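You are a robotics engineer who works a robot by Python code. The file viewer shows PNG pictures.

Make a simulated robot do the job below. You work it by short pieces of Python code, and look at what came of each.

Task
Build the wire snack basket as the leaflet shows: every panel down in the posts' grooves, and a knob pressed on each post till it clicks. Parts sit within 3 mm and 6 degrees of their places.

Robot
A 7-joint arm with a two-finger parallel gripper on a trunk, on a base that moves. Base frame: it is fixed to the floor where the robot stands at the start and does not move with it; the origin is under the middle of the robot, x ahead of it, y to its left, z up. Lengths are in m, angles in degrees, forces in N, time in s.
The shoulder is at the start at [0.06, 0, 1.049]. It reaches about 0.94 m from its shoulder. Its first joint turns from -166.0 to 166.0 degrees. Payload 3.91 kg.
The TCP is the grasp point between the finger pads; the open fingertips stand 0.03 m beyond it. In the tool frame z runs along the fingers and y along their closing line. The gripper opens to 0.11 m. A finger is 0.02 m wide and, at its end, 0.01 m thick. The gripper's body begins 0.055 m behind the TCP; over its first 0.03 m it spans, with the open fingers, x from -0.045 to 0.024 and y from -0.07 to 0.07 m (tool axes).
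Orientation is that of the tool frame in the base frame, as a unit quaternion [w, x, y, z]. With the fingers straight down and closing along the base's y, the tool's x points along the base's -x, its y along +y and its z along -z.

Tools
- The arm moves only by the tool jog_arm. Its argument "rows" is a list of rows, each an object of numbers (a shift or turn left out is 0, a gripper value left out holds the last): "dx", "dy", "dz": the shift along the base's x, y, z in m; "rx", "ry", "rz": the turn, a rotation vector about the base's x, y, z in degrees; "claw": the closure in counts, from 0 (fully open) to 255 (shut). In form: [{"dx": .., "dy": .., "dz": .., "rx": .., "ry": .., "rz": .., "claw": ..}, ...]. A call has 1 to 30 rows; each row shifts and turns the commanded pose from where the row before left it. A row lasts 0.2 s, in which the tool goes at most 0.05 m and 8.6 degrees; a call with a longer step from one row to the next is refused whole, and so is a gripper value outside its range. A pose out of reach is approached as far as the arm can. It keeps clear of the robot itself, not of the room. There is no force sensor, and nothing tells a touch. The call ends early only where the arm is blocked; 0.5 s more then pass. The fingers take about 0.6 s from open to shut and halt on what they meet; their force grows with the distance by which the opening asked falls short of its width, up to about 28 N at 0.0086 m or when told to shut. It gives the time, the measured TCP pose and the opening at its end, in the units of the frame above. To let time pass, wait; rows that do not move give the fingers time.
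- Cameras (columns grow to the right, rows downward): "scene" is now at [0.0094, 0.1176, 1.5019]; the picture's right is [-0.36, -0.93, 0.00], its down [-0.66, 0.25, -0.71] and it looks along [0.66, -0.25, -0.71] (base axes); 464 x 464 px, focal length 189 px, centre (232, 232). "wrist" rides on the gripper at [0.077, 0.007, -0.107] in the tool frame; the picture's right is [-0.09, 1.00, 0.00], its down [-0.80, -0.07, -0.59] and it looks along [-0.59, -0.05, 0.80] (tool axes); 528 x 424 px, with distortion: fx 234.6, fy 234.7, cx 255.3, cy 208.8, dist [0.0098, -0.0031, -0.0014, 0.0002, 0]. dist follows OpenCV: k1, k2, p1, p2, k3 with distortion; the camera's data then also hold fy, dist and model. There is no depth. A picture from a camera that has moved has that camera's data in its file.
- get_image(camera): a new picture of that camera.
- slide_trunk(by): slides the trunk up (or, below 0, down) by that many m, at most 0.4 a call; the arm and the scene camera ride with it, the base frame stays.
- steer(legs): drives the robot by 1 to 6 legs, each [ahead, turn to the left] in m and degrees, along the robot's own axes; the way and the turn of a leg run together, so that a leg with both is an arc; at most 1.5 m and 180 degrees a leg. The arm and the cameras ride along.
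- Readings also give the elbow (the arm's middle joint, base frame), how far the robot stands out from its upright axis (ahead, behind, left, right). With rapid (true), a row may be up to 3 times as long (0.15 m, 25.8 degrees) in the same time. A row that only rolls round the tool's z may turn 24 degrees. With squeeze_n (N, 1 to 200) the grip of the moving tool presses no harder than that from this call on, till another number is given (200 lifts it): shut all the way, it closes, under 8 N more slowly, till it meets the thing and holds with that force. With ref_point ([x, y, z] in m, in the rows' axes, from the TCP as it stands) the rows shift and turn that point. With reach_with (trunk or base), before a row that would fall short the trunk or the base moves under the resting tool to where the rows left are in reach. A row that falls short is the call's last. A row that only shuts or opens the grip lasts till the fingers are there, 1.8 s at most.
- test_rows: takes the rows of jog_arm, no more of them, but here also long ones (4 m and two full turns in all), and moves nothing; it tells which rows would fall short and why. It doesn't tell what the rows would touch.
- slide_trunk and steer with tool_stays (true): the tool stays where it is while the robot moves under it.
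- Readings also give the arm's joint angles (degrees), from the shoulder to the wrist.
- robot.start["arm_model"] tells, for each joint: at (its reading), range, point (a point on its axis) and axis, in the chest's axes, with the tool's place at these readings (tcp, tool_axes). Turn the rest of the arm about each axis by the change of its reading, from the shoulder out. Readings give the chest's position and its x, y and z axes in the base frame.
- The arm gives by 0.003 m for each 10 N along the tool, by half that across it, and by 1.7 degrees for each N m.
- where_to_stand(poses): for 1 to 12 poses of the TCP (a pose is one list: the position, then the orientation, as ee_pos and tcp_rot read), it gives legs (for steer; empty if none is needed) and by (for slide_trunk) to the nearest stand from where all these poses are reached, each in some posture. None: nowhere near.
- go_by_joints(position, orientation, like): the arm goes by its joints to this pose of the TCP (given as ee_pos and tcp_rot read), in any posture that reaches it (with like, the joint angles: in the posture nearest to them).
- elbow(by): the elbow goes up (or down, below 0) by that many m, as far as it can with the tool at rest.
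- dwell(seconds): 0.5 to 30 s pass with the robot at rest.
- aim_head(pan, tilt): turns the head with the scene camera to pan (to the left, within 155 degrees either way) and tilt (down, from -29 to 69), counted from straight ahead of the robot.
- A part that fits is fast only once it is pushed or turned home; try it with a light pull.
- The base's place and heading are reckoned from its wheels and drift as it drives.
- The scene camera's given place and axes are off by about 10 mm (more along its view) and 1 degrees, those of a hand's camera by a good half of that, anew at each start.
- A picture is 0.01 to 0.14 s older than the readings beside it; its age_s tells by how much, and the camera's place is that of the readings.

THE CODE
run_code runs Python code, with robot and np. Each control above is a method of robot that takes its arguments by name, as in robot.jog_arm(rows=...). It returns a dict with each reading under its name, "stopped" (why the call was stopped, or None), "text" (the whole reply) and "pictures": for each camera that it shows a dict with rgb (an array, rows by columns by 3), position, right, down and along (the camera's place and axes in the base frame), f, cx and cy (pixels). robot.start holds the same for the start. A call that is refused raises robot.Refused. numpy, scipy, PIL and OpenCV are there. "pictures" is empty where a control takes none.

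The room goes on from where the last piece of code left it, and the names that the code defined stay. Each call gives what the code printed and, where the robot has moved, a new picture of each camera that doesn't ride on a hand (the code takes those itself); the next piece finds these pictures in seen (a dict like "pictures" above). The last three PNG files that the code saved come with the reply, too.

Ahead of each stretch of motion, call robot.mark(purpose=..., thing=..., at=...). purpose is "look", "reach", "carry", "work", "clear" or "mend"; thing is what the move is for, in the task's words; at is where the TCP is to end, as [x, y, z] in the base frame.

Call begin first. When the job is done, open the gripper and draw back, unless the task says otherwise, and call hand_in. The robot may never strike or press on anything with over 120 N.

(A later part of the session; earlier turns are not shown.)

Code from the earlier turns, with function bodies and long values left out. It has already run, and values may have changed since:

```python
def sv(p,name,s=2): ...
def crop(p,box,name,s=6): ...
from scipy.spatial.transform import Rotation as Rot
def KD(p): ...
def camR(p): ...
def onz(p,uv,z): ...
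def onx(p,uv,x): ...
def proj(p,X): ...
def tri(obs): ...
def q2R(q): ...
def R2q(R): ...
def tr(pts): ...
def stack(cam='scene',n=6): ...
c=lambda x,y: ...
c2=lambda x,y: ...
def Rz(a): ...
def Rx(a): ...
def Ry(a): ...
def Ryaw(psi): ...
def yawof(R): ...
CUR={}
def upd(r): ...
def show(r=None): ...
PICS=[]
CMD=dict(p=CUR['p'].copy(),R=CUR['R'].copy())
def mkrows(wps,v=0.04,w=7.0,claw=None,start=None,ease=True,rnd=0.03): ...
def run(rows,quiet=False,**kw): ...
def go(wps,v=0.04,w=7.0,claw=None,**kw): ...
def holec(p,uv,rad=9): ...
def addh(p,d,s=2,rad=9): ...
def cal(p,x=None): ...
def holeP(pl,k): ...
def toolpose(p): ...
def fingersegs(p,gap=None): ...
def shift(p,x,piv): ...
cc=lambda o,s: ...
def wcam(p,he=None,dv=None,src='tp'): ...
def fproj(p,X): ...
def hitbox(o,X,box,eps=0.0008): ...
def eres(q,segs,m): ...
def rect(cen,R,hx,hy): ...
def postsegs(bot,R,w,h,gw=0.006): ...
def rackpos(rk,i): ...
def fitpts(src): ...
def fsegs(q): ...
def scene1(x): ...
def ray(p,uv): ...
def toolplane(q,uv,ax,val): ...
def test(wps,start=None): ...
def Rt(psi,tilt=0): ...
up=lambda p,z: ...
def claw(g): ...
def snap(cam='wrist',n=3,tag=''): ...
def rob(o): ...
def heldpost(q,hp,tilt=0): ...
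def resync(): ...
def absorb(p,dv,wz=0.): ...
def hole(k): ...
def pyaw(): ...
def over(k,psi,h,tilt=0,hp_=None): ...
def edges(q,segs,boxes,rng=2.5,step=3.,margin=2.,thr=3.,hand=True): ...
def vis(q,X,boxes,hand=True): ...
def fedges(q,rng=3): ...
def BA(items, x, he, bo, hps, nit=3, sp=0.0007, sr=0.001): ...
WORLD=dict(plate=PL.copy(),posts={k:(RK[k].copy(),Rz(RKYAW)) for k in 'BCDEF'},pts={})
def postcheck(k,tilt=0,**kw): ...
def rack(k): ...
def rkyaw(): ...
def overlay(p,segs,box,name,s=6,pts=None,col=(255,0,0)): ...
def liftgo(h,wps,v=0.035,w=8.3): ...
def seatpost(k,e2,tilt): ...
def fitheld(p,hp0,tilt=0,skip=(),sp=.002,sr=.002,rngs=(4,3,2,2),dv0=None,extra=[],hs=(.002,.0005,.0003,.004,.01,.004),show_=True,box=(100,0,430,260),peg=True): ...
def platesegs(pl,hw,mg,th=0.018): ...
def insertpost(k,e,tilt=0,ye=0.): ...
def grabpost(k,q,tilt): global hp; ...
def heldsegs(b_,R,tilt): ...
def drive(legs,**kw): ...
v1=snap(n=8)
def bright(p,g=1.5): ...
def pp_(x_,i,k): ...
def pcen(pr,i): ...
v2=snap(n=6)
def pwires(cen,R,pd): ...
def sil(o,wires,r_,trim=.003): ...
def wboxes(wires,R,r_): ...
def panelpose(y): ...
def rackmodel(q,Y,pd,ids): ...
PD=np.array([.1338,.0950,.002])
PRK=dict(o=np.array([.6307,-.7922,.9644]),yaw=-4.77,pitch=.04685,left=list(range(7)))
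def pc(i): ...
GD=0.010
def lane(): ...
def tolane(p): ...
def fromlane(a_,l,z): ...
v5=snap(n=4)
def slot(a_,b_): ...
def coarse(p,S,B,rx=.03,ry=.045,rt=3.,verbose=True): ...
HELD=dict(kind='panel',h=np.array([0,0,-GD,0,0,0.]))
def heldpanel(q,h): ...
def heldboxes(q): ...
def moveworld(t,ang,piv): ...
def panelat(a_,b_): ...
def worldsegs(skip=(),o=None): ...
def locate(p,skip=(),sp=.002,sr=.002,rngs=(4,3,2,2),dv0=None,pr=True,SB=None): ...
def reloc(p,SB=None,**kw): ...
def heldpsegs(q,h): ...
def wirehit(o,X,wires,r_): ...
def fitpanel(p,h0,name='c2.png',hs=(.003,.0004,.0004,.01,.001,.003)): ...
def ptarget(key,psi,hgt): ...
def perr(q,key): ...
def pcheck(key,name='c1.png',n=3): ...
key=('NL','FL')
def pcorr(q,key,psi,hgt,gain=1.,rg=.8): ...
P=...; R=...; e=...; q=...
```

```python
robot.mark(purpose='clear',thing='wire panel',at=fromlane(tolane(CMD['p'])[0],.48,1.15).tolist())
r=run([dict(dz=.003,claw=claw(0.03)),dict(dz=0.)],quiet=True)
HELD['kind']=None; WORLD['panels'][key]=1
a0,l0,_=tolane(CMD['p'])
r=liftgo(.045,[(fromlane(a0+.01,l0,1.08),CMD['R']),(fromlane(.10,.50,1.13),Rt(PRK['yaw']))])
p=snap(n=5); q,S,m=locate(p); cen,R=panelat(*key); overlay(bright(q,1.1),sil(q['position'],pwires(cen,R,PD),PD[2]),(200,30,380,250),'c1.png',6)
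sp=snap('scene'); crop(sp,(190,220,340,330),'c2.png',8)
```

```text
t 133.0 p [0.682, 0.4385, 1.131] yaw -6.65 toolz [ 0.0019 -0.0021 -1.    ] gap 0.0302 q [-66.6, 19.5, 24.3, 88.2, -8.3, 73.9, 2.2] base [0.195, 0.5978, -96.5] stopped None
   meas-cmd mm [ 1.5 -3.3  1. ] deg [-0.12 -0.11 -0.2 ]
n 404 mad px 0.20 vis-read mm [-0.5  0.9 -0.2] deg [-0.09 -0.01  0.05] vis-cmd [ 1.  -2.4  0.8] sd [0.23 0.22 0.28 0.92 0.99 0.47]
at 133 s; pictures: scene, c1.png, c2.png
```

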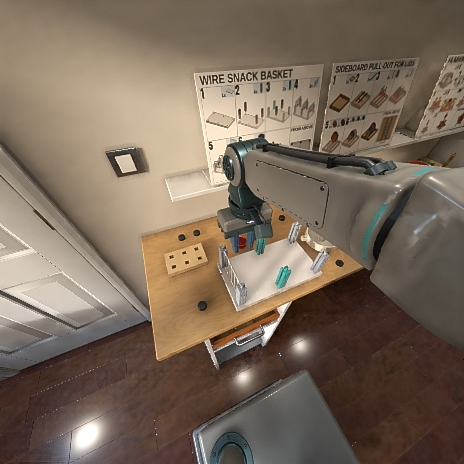

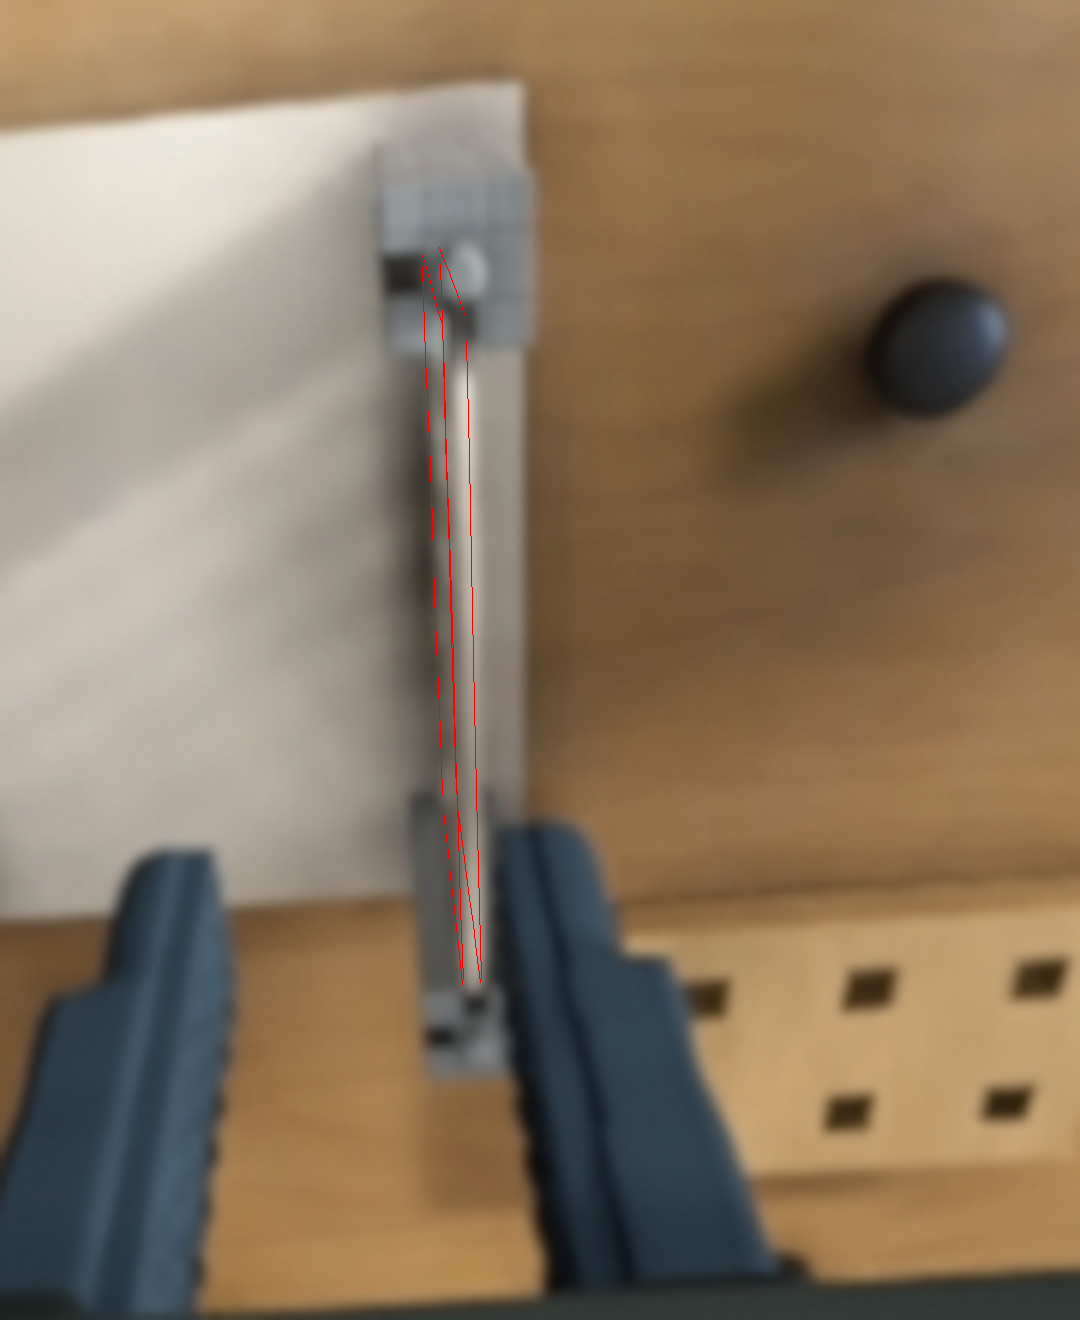

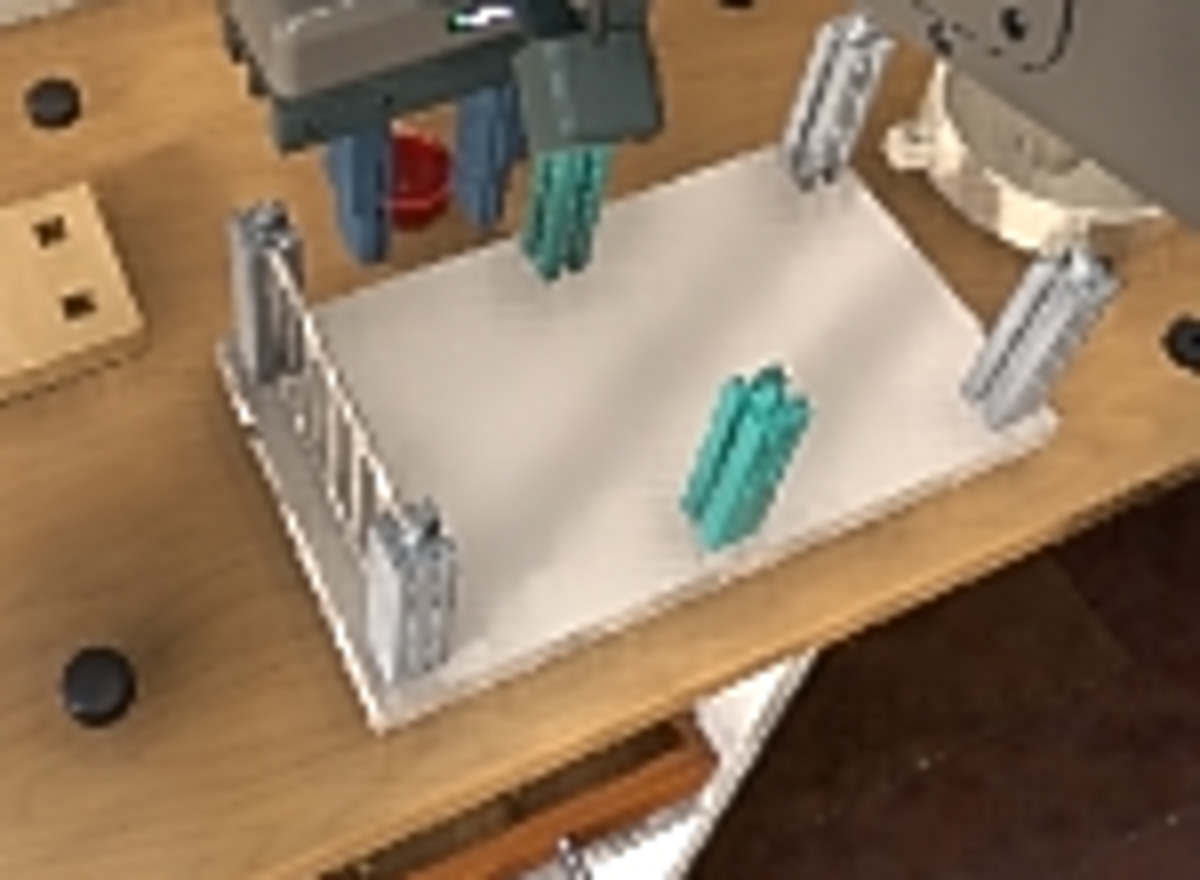

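```python
def lanedrive(target,extra=0.):
    """drive along the bench till the hand is level with target, keeping the lane"""
    d=tolane(np.array(target))[0]-tolane(CMD['p'])[0]+extra
    o,f_,l_=lane(); pl=WORLD['plate']; ux=Rz(pl[3])@np.array([1.,0,0])
    gap=(np.array(pl[:3])-o)@ux-0.523       # + : too far from the bench
    th=np.radians(CUR['r']['robot x, y, heading'][2]-(pl[3]-90))
    # after the arc: gap-d*(th+t/2), heading th+t ; weigh both
    a1,b1,a2,b2=gap-d*th,-d/2,.7*th,.7
    t=-(a1*b1+a2*b2)/(b1*b1+b2*b2); print('drive %.3f turn %.2f (gap %.3f heading %.2f)'%(d,np.degrees(t),gap,np.degrees(th)))
    return drive([[float(d),float(np.clip(np.degrees(t),-3,3))]])
def rackSB(q):
    Y=[np.r_[pc(i),PRK['yaw'],0] for i in range(7)]; S,B=rackmodel(q,Y,PD,PRK['left']); return S,B
def rackcentre(q):
    S=[];B=[]
    for i in PRK['left']: S+=pwires(pc(i),Rz(PRK['yaw']),PD)
    return S
robot.mark(purpose='reach',thing='wire panel',at=(pc(1)-[0,0,GD]).tolist())
CMD['p']=CMD['p']+[.001,-.002,.0008]
r=lanedrive(pc(1),extra=-.011)
p=snap(n=4); q,S,m=reloc(p,SB=rackSB); overlay(bright(q),S,(60,60,400,260),'c1.png',4,pts=m[2]); print(PRK)
```

```text
drive 1.294 turn -0.16 (gap 0.006 heading 0.27)
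t 139.4 p [0.5515, -0.8308, 1.1293] yaw -6.07 toolz [ 0.002  -0.0001 -1.    ] gap 0.0302 q [-66.6, 19.5, 24.3, 88.2, -8.4, 73.9, 2.2] base [0.064, -0.6784, -95.7] stopped None
   meas-cmd mm [-1.1 -1.2 -1.5] deg [-0.01 -0.11 -0.42]
coarse [22.6822  0.006   0.019   0.    ]
coarse [52.0232  0.006   0.018   0.25  ]
n 613 mad px 0.14 vis-read mm [-0.2  0.3  0.8] deg [ 0.07 -0.05 -0.09] vis-cmd [-1.3 -0.9 -0.7] sd [0.36 0.17 0.25 0.92 1.35 0.73]
n 613 mad px 0.14 vis-read mm [ 0.  -0.   0.8] deg [ 0.07 -0.05 -0.  ] vis-cmd [-1.1 -1.2 -0.7] sd [0.34 0.17 0.25 0.92 1.32 0.69]
{'o': array([ 0.5958, -0.7977,  0.9644]), 'yaw': np.float64(-6.113079957248504), 'pitch': 0.04685, 'left': [1, 2, 3, 4, 5, 6]}
at 139 s; pictures: scene, c1.png
```

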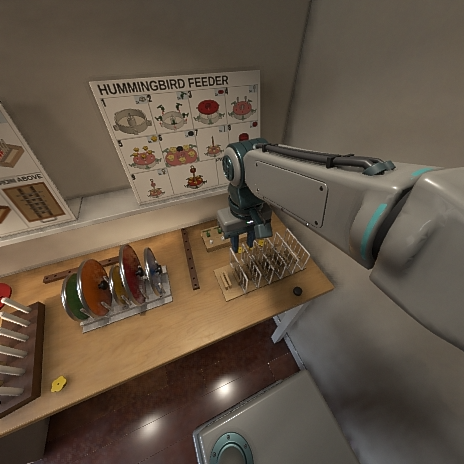

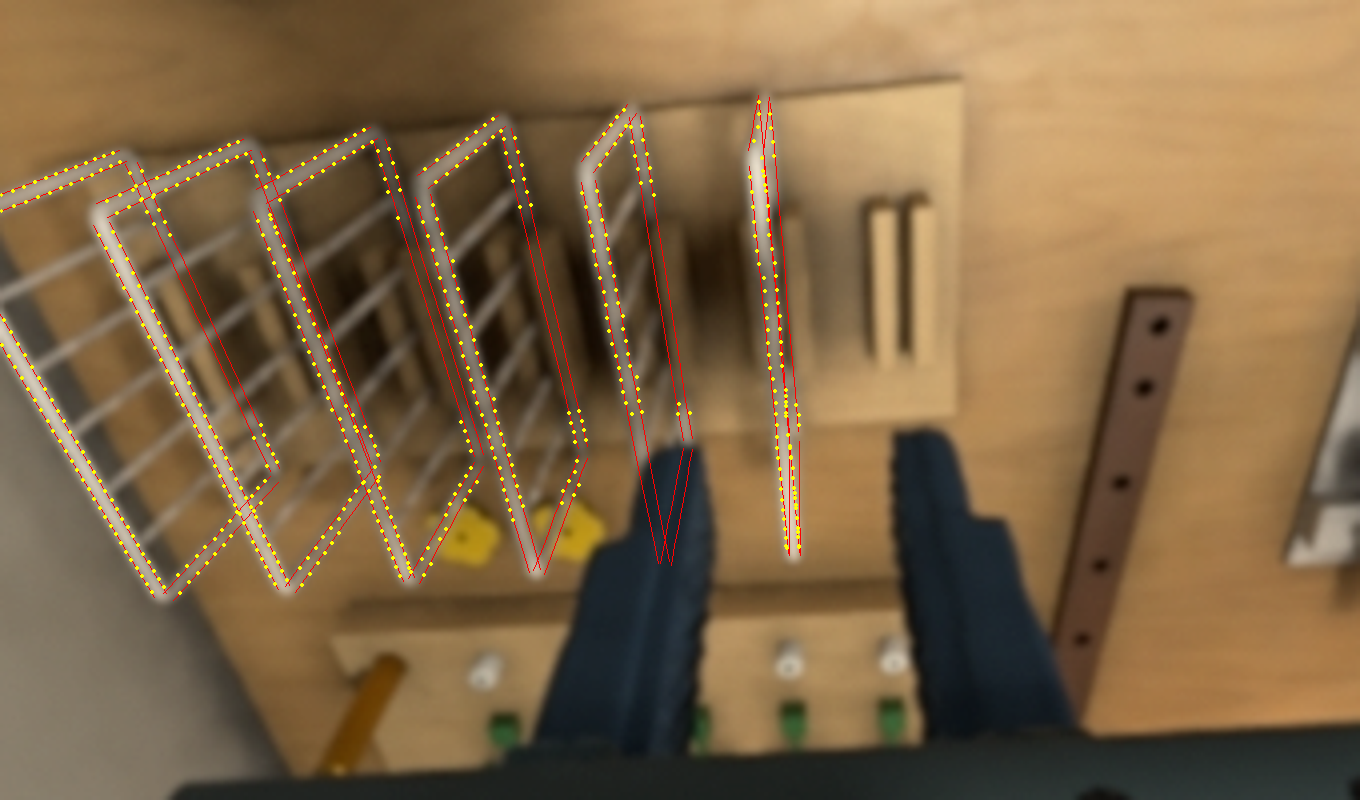

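```python
RP=[v1,v2,v5,p]
def grabpanel(i,q,yawadd=0):
    Rg=Rt(PRK['yaw']+yawadd); dR=Rg@q['TR'].T; d=pc(i)+[0,0,.036]-q['T']; R=dR@CMD['R']
    r=go([(CMD['p']+d*[.9,.9,.7],R),(CMD['p']+d,R)],v=0.03,claw=claw(0.03),quiet=True)
    p=snap(); q,S,m=locate(p,SB=rackSB,rngs=(2.2,2,1.5)); RP.append(p)
    overlay(bright(q),S,(0,0,400,260),'c1.png',3,pts=m[2])
    d=pc(i)-[0,0,GD]-q['T']; print('   to grip',(d*1000).round(1)); assert np.abs(d[:2]).max()<.006
    r=go([(CMD['p']+d*[1,1,.3],CMD['R']),(CMD['p']+d,CMD['R'])],v=0.016,quiet=True)
    r=run([dict(claw=255)]); assert .003<CUR['gap']<.006
    PRK['left'].remove(i); HELD['kind']='panel'; HELD['h']=np.array([0,0,-GD,0,0,0.])
    p=snap(); 
    if PRK['left']:
        q,S,m=locate(p,SB=rackSB,rngs=(2.2,2,1.5)); h=q['TR'].T@(pc(i)-q['T']); print('   rail in tool',(h*1000).round(2)); HELD['h'][[0,2]]=h[[0,2]]
    return p
pg=grabpanel(1,q)
key=('NM','FM')
robot.mark(purpose='carry',thing='wire panel',at=(slot(*key)+[0,0,.089]).tolist())
a0,l0,_=tolane(CMD['p'])
r=liftgo(.035,[(fromlane(a0,l0-.015,1.07),CMD['R']),(fromlane(a0,.48,1.15),CMD['R'])])
pu=snap(n=4); h=fitpanel(pu,HELD['h'],'c2.png')
```

```text
n 696 mad px 0.34 vis-read mm [-0.5  0.2  0.2] deg [-0.04  0.1  -0.  ] vis-cmd [-1.7 -0.5 -2. ] sd [0.11 0.05 0.11 0.57 0.86 0.42]
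   to grip [  0.6  -0.8 -44.7]
t 142.7 p [0.5916, -0.8455, 0.954] yaw -6.07 toolz [ 0.0019 -0.0021 -1.    ] gap 0.0043 q [-69.4, 35.4, 21.2, 93.8, -15.3, 53.5, 6.2] base [0.064, -0.6781, -95.7] stopped None
   meas-cmd mm [-1.  -1.7 -2.4] deg [-0.17 -0.24 -0.5 ]
n 455 mad px 0.42 vis-read mm [-0.3  0.3  0.5] deg [ 0.01  0.15 -0.04] vis-cmd [-1.3 -1.4 -1.9] sd [0.06 0.08 0.13 0.66 0.87 0.41]
   rail in tool [ 0.59  0.84 -9.87]
t 144.9 p [0.5306, -0.8371, 1.1502] yaw -6.07 toolz [ 0.002  -0.0001 -1.    ] gap 0.0043 q [-63.6, 15.9, 25.4, 89.9, -7.1, 75.6, 0.0] base [0.064, -0.6781, -95.7] stopped None
   meas-cmd mm [0.1 0.5 0.2] deg [-0.05 -0.25 -0.5 ]
held [ 0.65  0.44 -9.83] [ 0.19 -0.02 -0.24] near bottom [67.52 -0.16 85.19] far bottom [-66.28   0.41  85.15] res [None, 0.1, 0.67, 1.07, 0.7, None, 0.08, -0.1, -0.26]
at 145 s; pictures: scene, c1.png, c2.png
```

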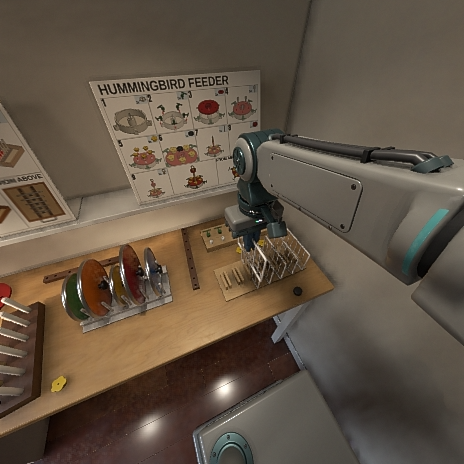

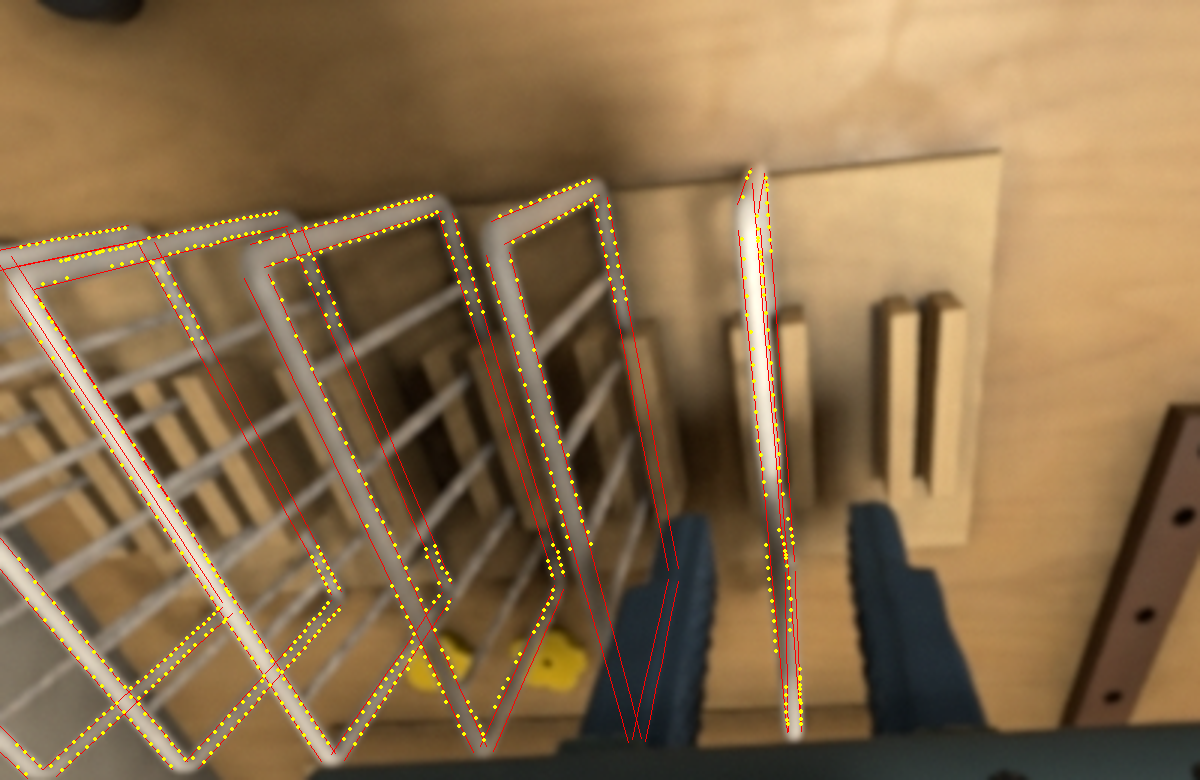

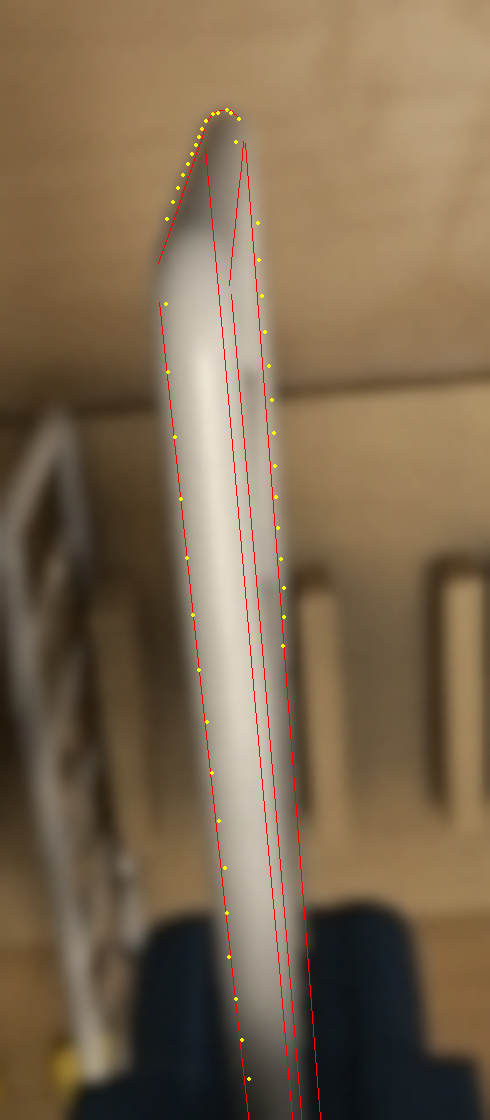

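```python
HELD['h']=np.array([.0005,0,-.0099,.001,0,0])
r=lanedrive(slot(*key),extra=.011)
p=snap(n=4); q,S,m=reloc(p); overlay(q,S,(0,0,528,300),'c1.png',3,pts=m[2]); print(WORLD['plate']); pm=p
def phover(q,key,psi,mid=[],w=7.):
    P,R=pcorr(q,key,psi,.116,rg=1.)
    r=go(mid+[(P+[0,0,.02],R),(P,R)],v=0.025,w=w)
    return pcheck(key,'c2.png')
e,ye,Rp,q=phover(q,key,0); crop(bright(PICS[-1],1.1),(215,30,295,130),'c3.png',8)
```

```text
drive -1.161 turn -0.60 (gap -0.011 heading 0.74)
t 150.7 p [0.6351, 0.2783, 1.1501] yaw -6.07 toolz [-0.0002 -0.004  -1.    ] gap 0.0043 q [-63.6, 15.8, 25.4, 89.9, -7.1, 75.7, 0.0] base [0.1714, 0.438, -96.0] stopped None
   meas-cmd mm [-1.9  2.3  0.1] deg [-0.28 -0.12 -0.2 ]
coarse [18.1666  0.006  -0.025  -2.    ]
coarse [34.8906  0.005  -0.024  -1.75  ]
n 328 mad px 0.22 vis-read mm [-0.7  0.4  0.1] deg [-0.07 -0.06  0.05] vis-cmd [-2.7  2.7  0.2] sd [0.26 0.32 0.22 1.07 1.13 0.58]
n 330 mad px 0.22 vis-read mm [0.  0.  0.1] deg [-0.07 -0.06  0.  ] vis-cmd [-1.9  2.3  0.2] sd [0.26 0.31 0.22 1.05 1.12 0.55]
[ 0.6995  0.2982  0.879  -8.2351  0.1505  0.15  ]
t 152.3 p [0.6986, 0.2972, 1.0823] yaw -8.49 toolz [ 0.0024  0.0058 -1.    ] gap 0.0043 q [-69.9, 27.7, 24.8, 84.3, -11.6, 70.6, 8.4] base [0.1713, 0.4379, -96.0] stopped None
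   meas-cmd mm [-3.4  1.4  0.4] deg [-0.06 -0.38 -0.52]
n 437 mad px 0.25 vis-read mm [1.  0.1 0.6] deg [-0.1   0.18  0.05] vis-cmd [-2.3  1.4  1. ] sd [0.12 0.14 0.11 0.68 0.75 0.26]
   bottom-seat mm [ -0.62  -0.7  116.77] top [-0.39 -0.88] yaw err -0.16 up [ 0.0025 -0.002   1.    ]
at 152 s; pictures: scene, c1.png, c2.png, c3.png
```

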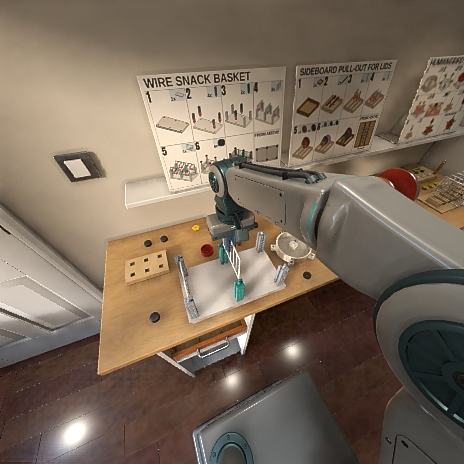

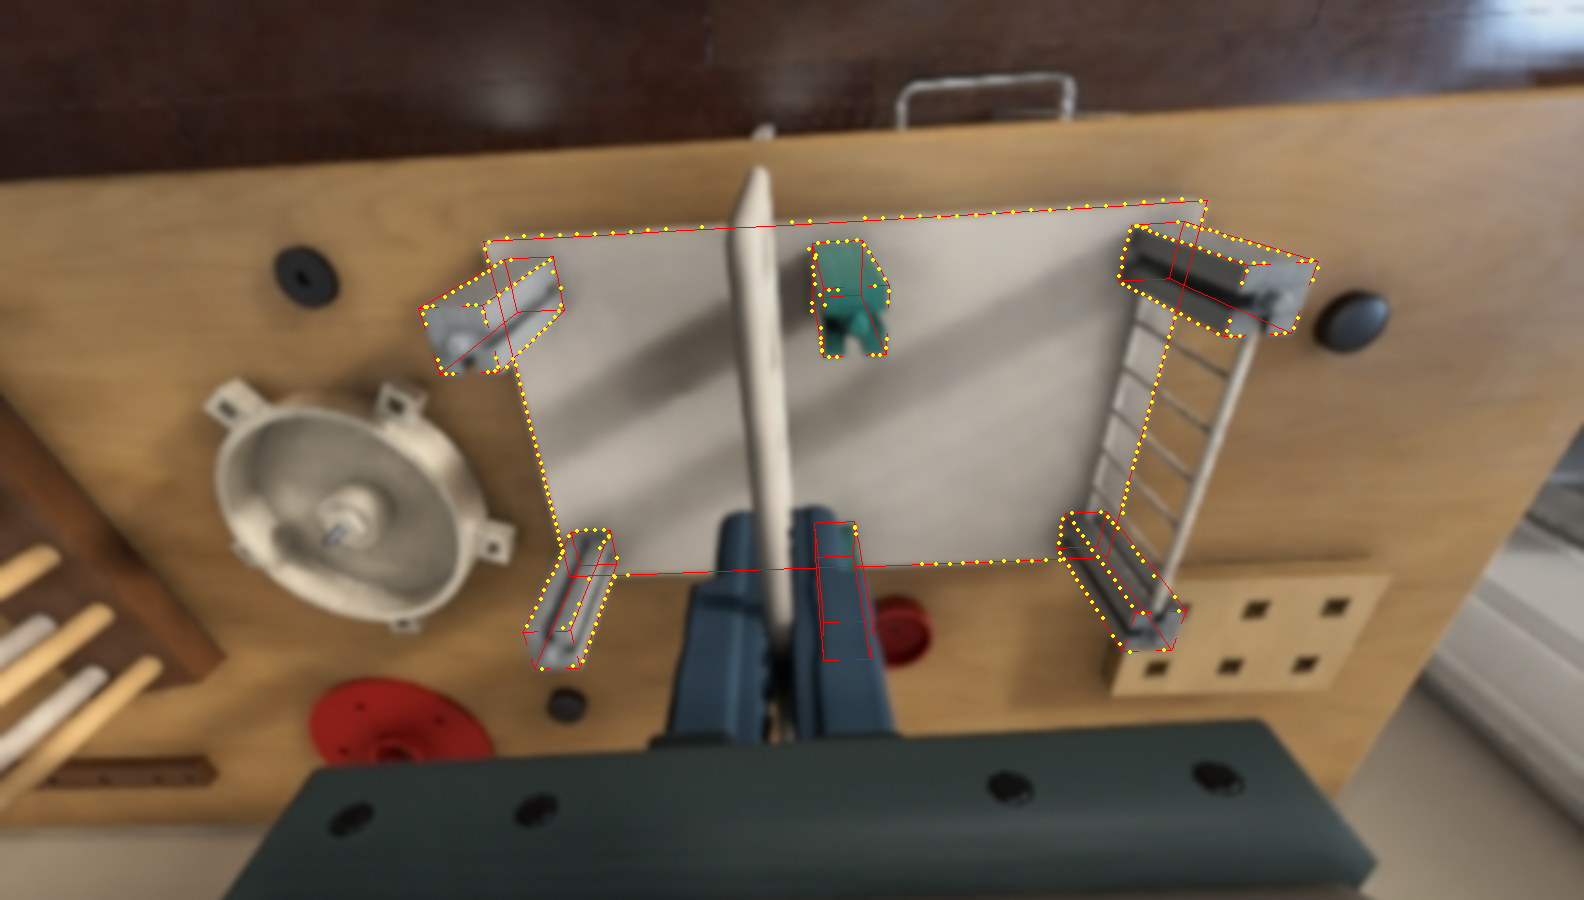

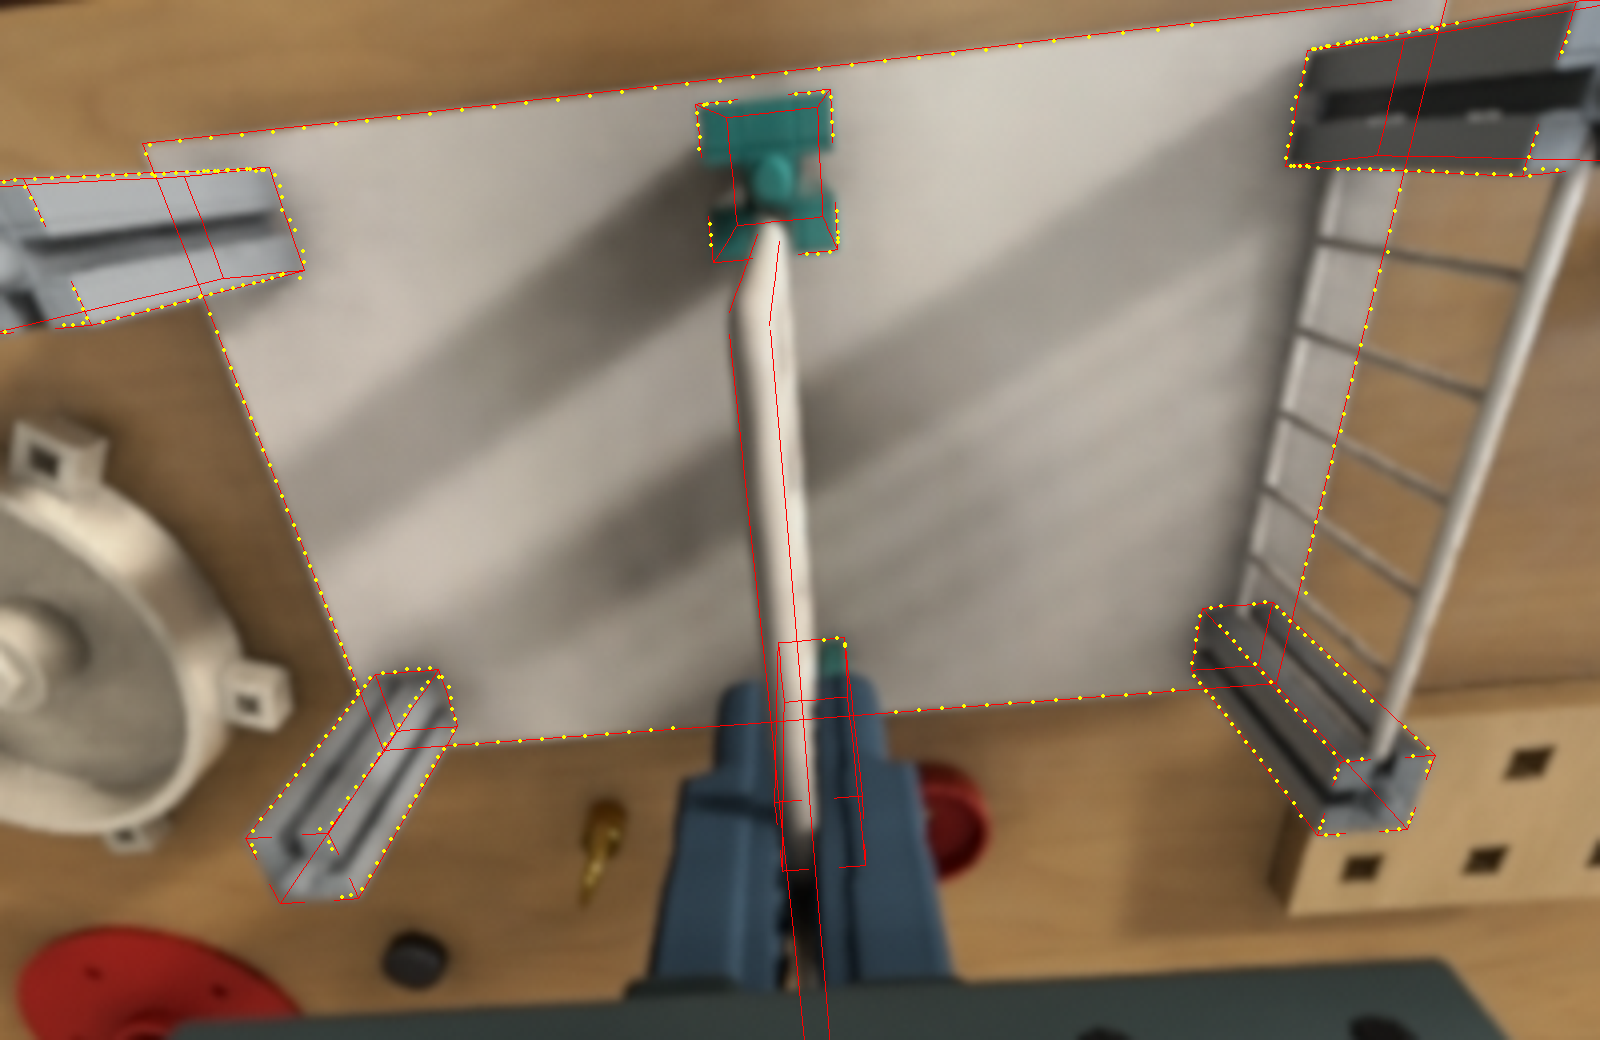

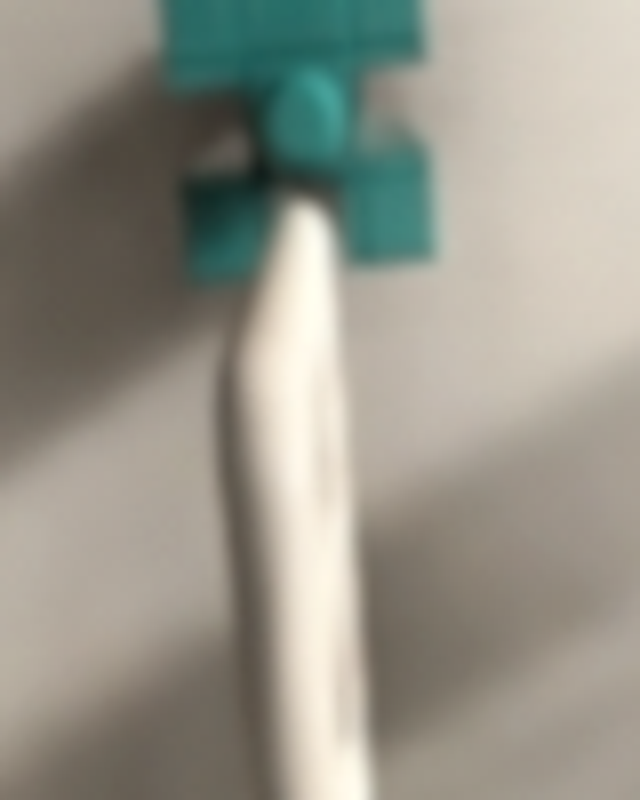

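```python
def railcheck(q,key,name):
    cen,R=panelat(*key); w_=pwires(cen,R,PD); S=sil(q['position'],[w_[0],w_[3]],PD[2]+.0002,trim=.008)
    uv=fproj(q,np.array(w_).reshape(-1,3)); x0,y0=np.maximum(uv.min(0)-15,0).astype(int); x1,y1=np.minimum(uv.max(0)+15,[528,424]).astype(int)
    overlay(q,S,(x0,y0,x1,y1),name,7)
railcheck(q,('NL','FL'),'c3.png')
SEAT=.0025
def pinsert(key,psi,e,q):
    for it in range(2):
        if np.abs(e[:2]).max()<(.0008 if it==0 else .0009): break
        r=go([pcorr(q,key,psi,.110-.001*it)],v=0.01,quiet=True); e,ye,Rp,q=pcheck(key,None)
    P,R=pcorr(q,key,psi,.088,gain=.8,rg=0); r=go([(up(P,CMD['p'][2]-.003),R),(P,R)],v=0.007)
    e,ye,Rp,q=pcheck(key,'c1.png')
    if e[2]>.091: print('JAM?'); return False,e,q
    robot.mark(purpose='work',thing='wire panel',at=ptarget(key,psi,SEAT)[0].tolist())
    P,R=pcorr(q,key,psi,.045,gain=.5,rg=0); r=go([(P,R)],v=0.014,quiet=True)
    e,ye,Rp,q=pcheck(key,None)
    if e[2]>.048: print('JAM?'); return False,e,q
    P,R=pcorr(q,key,psi,SEAT-.003,gain=.5,rg=0); r=go([(P,R)],v=0.013)
    e,ye,Rp,q=pcheck(key,'c1.png')
    return e[2]<SEAT+.0012,e,q
ok,e,q=pinsert(key,0,e,q); print(ok)
```

```text
t 154.1 p [0.6998, 0.2984, 1.0522] yaw -8.49 toolz [ 0.0024  0.0058 -1.    ] gap 0.0043 q [-70.0, 29.1, 24.5, 87.2, -12.4, 66.5, 9.1] base [0.1713, 0.4379, -96.0] stopped None
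   meas-cmd mm [-2.6  2.  -0.9] deg [-0.06 -0.38 -0.52]
n 460 mad px 0.27 vis-read mm [ 0.7 -1.   0.3] deg [-0.1   0.14 -0.  ] vis-cmd [-1.9  1.  -0.6] sd [0.09 0.1  0.09 0.56 0.68 0.23]
   bottom-seat mm [ 0.34 -0.61 86.37] top [ 0.51 -0.76] yaw err -0.18 up [ 0.0018 -0.0017  1.    ]
n 421 mad px 0.38 vis-read mm [ 1.6 -0.6  0.4] deg [0.05 0.11 0.06] vis-cmd [-1.2  1.4  1.1] sd [0.07 0.07 0.11 0.49 0.72 0.24]
   bottom-seat mm [ 0.85  0.37 46.79] top [ 1.01 -0.06] yaw err -0.08 up [ 0.0016 -0.0045  1.    ]
t 156.5 p [0.6986, 0.3001, 0.9687] yaw -8.38 toolz [ 0.0023  0.0038 -1.    ] gap 0.0046 q [-71.1, 34.5, 22.9, 93.4, -15.2, 55.3, 11.4] base [0.1713, 0.4379, -96.0] stopped None
   meas-cmd mm [-3.3  3.6  4.2] deg [-0.17 -0.37 -0.41]
n 418 mad px 0.34 vis-read mm [ 1.1 -1.  -0.5] deg [-0.04  0.06  0.14] vis-cmd [-2.1  2.5  3.7] sd [0.03 0.03 0.07 0.34 0.53 0.21]
   bottom-seat mm [-0.32  1.1   2.06] top [-0.31  0.9 ] yaw err -0.01 up [ 0.0001 -0.0021  1.    ]
True
at 156 s; pictures: scene, c3.png, c1.png
```

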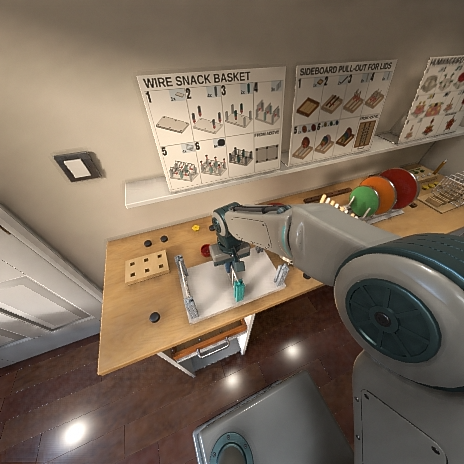

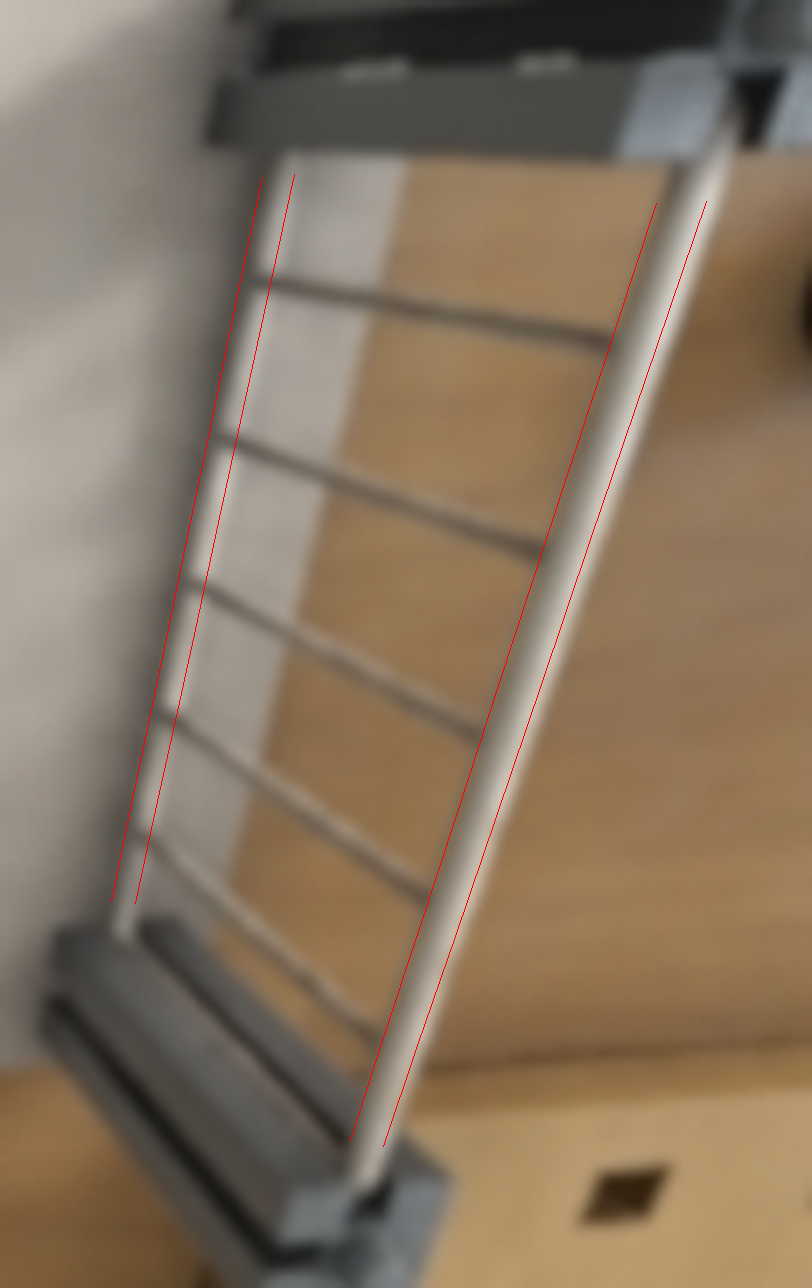

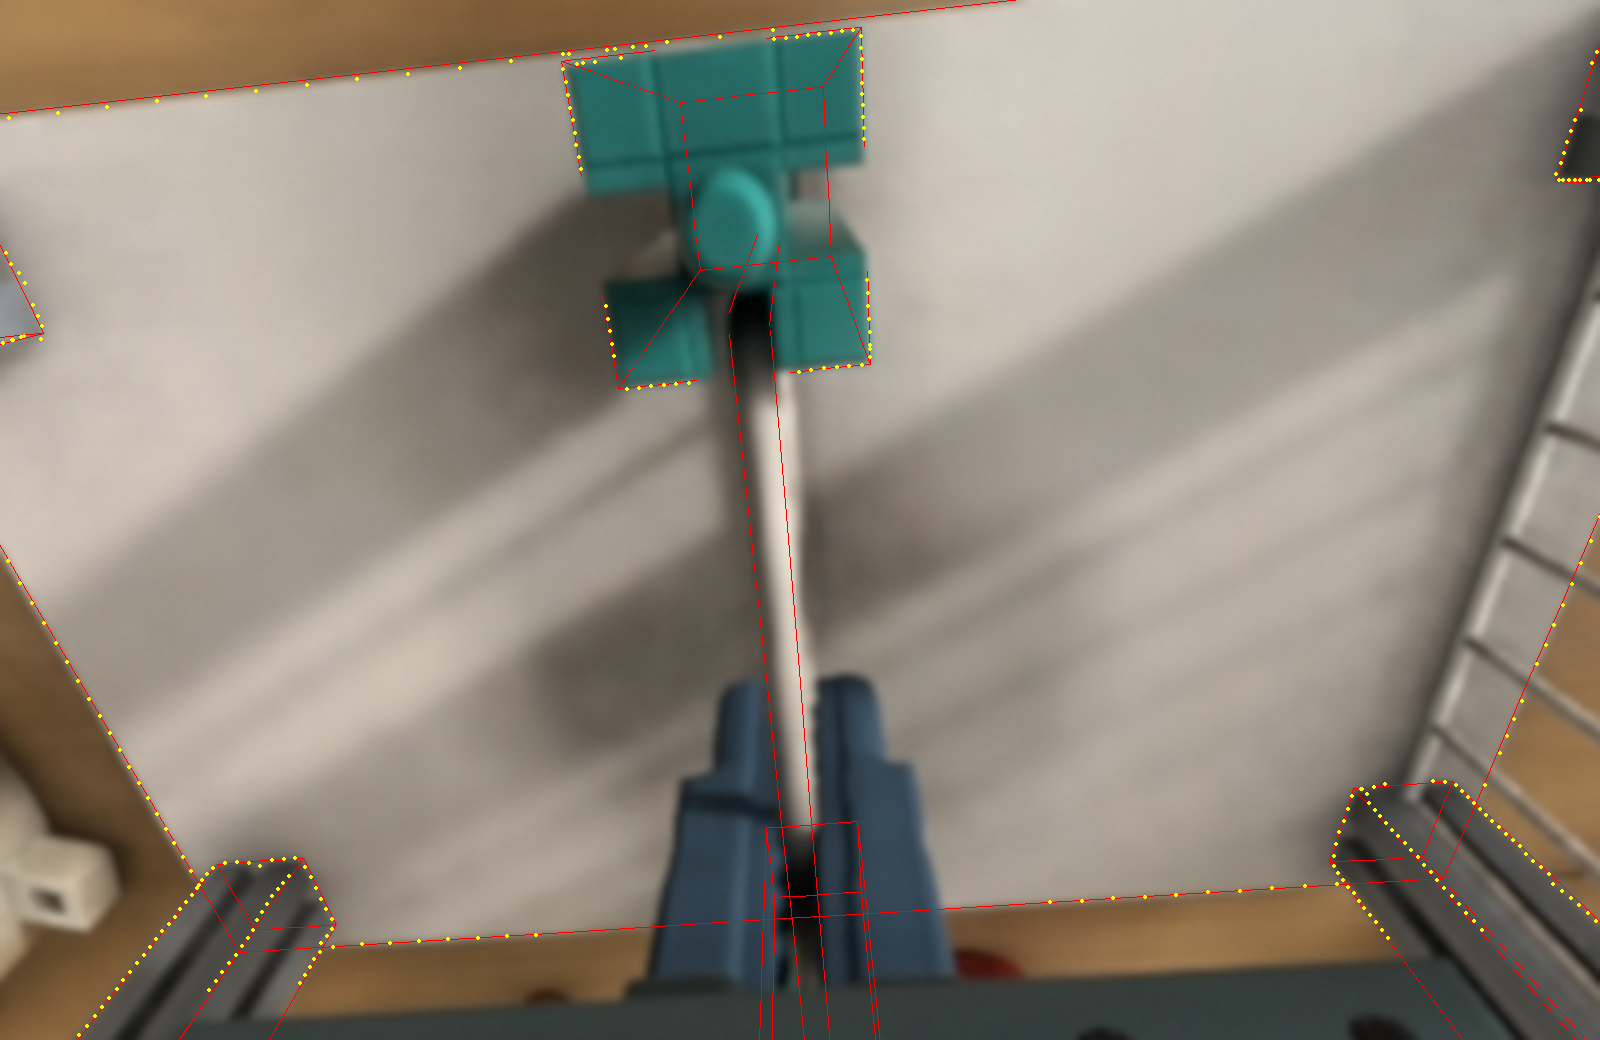

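```python
def prelease(key,nxt,w=8.3):
    a0,l0,_=tolane(CMD['p']); a1=float(np.clip(a0,.08,.2))
    robot.mark(purpose='clear',thing='wire panel',at=fromlane(a1,.50,1.13).tolist())
    r=run([dict(dz=.003,claw=claw(0.03)),dict(dz=0.)],quiet=True)
    HELD['kind']=None; WORLD['panels'][key]=1
    r=liftgo(.055,[(fromlane(a0,l0,1.06),CMD['R']),(fromlane(a1,.51,1.13),Rt(PRK['yaw']) if nxt is None else nxt)],w=w) if abs(yawof(CMD['R'])-PRK['yaw'])<20 else liftgo(.06,[(fromlane(a1,.51,1.13),Rt(PRK['yaw']) if nxt is None else nxt)],w=w)
    p=snap(n=3); q,S,m=locate(p); 
    CMD['p']=CMD['p']+.7*(q['T']-CMD['p']); return q
def torack(i):
    robot.mark(purpose='reach',thing='wire panel',at=(pc(i)-[0,0,GD]).tolist())
    r=lanedrive(pc(i))
    p=snap(n=4); q,S,m=reloc(p,SB=rackSB); RP.append(p); overlay(bright(q),S,(60,60,400,260),'c1.png',4,pts=m[2]); return q
q=prelease(key,None); crop(PICS[-1],(0,0,528,300),'c2.png',2)
q=torack(2)
```

```text
t 159.6 p [0.6647, 0.3033, 1.1296] yaw -8.37 toolz [ 0.0054 -0.0084 -0.9999] gap 0.0301 q [-67.7, 20.5, 26.2, 87.2, -9.7, 74.1, 7.3] base [0.1713, 0.4379, -96.0] stopped None
   meas-cmd mm [-4.9  3.4 -0.4] deg [-0.48 -0.31 -0.46]
n 411 mad px 0.22 vis-read mm [ 1.1 -1.6  0.4] deg [-0.02 -0.11  0.04] vis-cmd [-3.8  1.7 -0. ] sd [0.2  0.23 0.16 0.89 0.95 0.39]
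drive 1.219 turn -2.40 (gap 0.020 heading 2.24)
t 165.7 p [0.5023, -0.9224, 1.1296] yaw -11.70 toolz [ 0.0073 -0.0068 -1.    ] gap 0.0301 q [-67.7, 20.6, 26.2, 87.0, -9.7, 74.2, 7.3] base [0.0184, -0.7544, -99.3] stopped None
   meas-cmd mm [-3.1 -2.9 -0.4] deg [-0.39 -0.42 -0.49]
coarse [15.6439  0.006   0.015   0.    ]
coarse [34.799  0.006  0.014  0.25 ]
n 356 mad px 0.15 vis-read mm [ 0.3 -0.4  0.3] deg [ 0.04 -0.    0.  ] vis-cmd [-2.7 -3.3 -0.1] sd [0.43 0.23 0.29 1.23 1.71 1.22]
n 358 mad px 0.15 vis-read mm [ 0.  -0.   0.3] deg [ 0.03 -0.   -0.  ] vis-cmd [-3.1 -2.9 -0.1] sd [0.41 0.23 0.29 1.22 1.67 1.04]
at 166 s; pictures: scene, c2.png, c1.png
```

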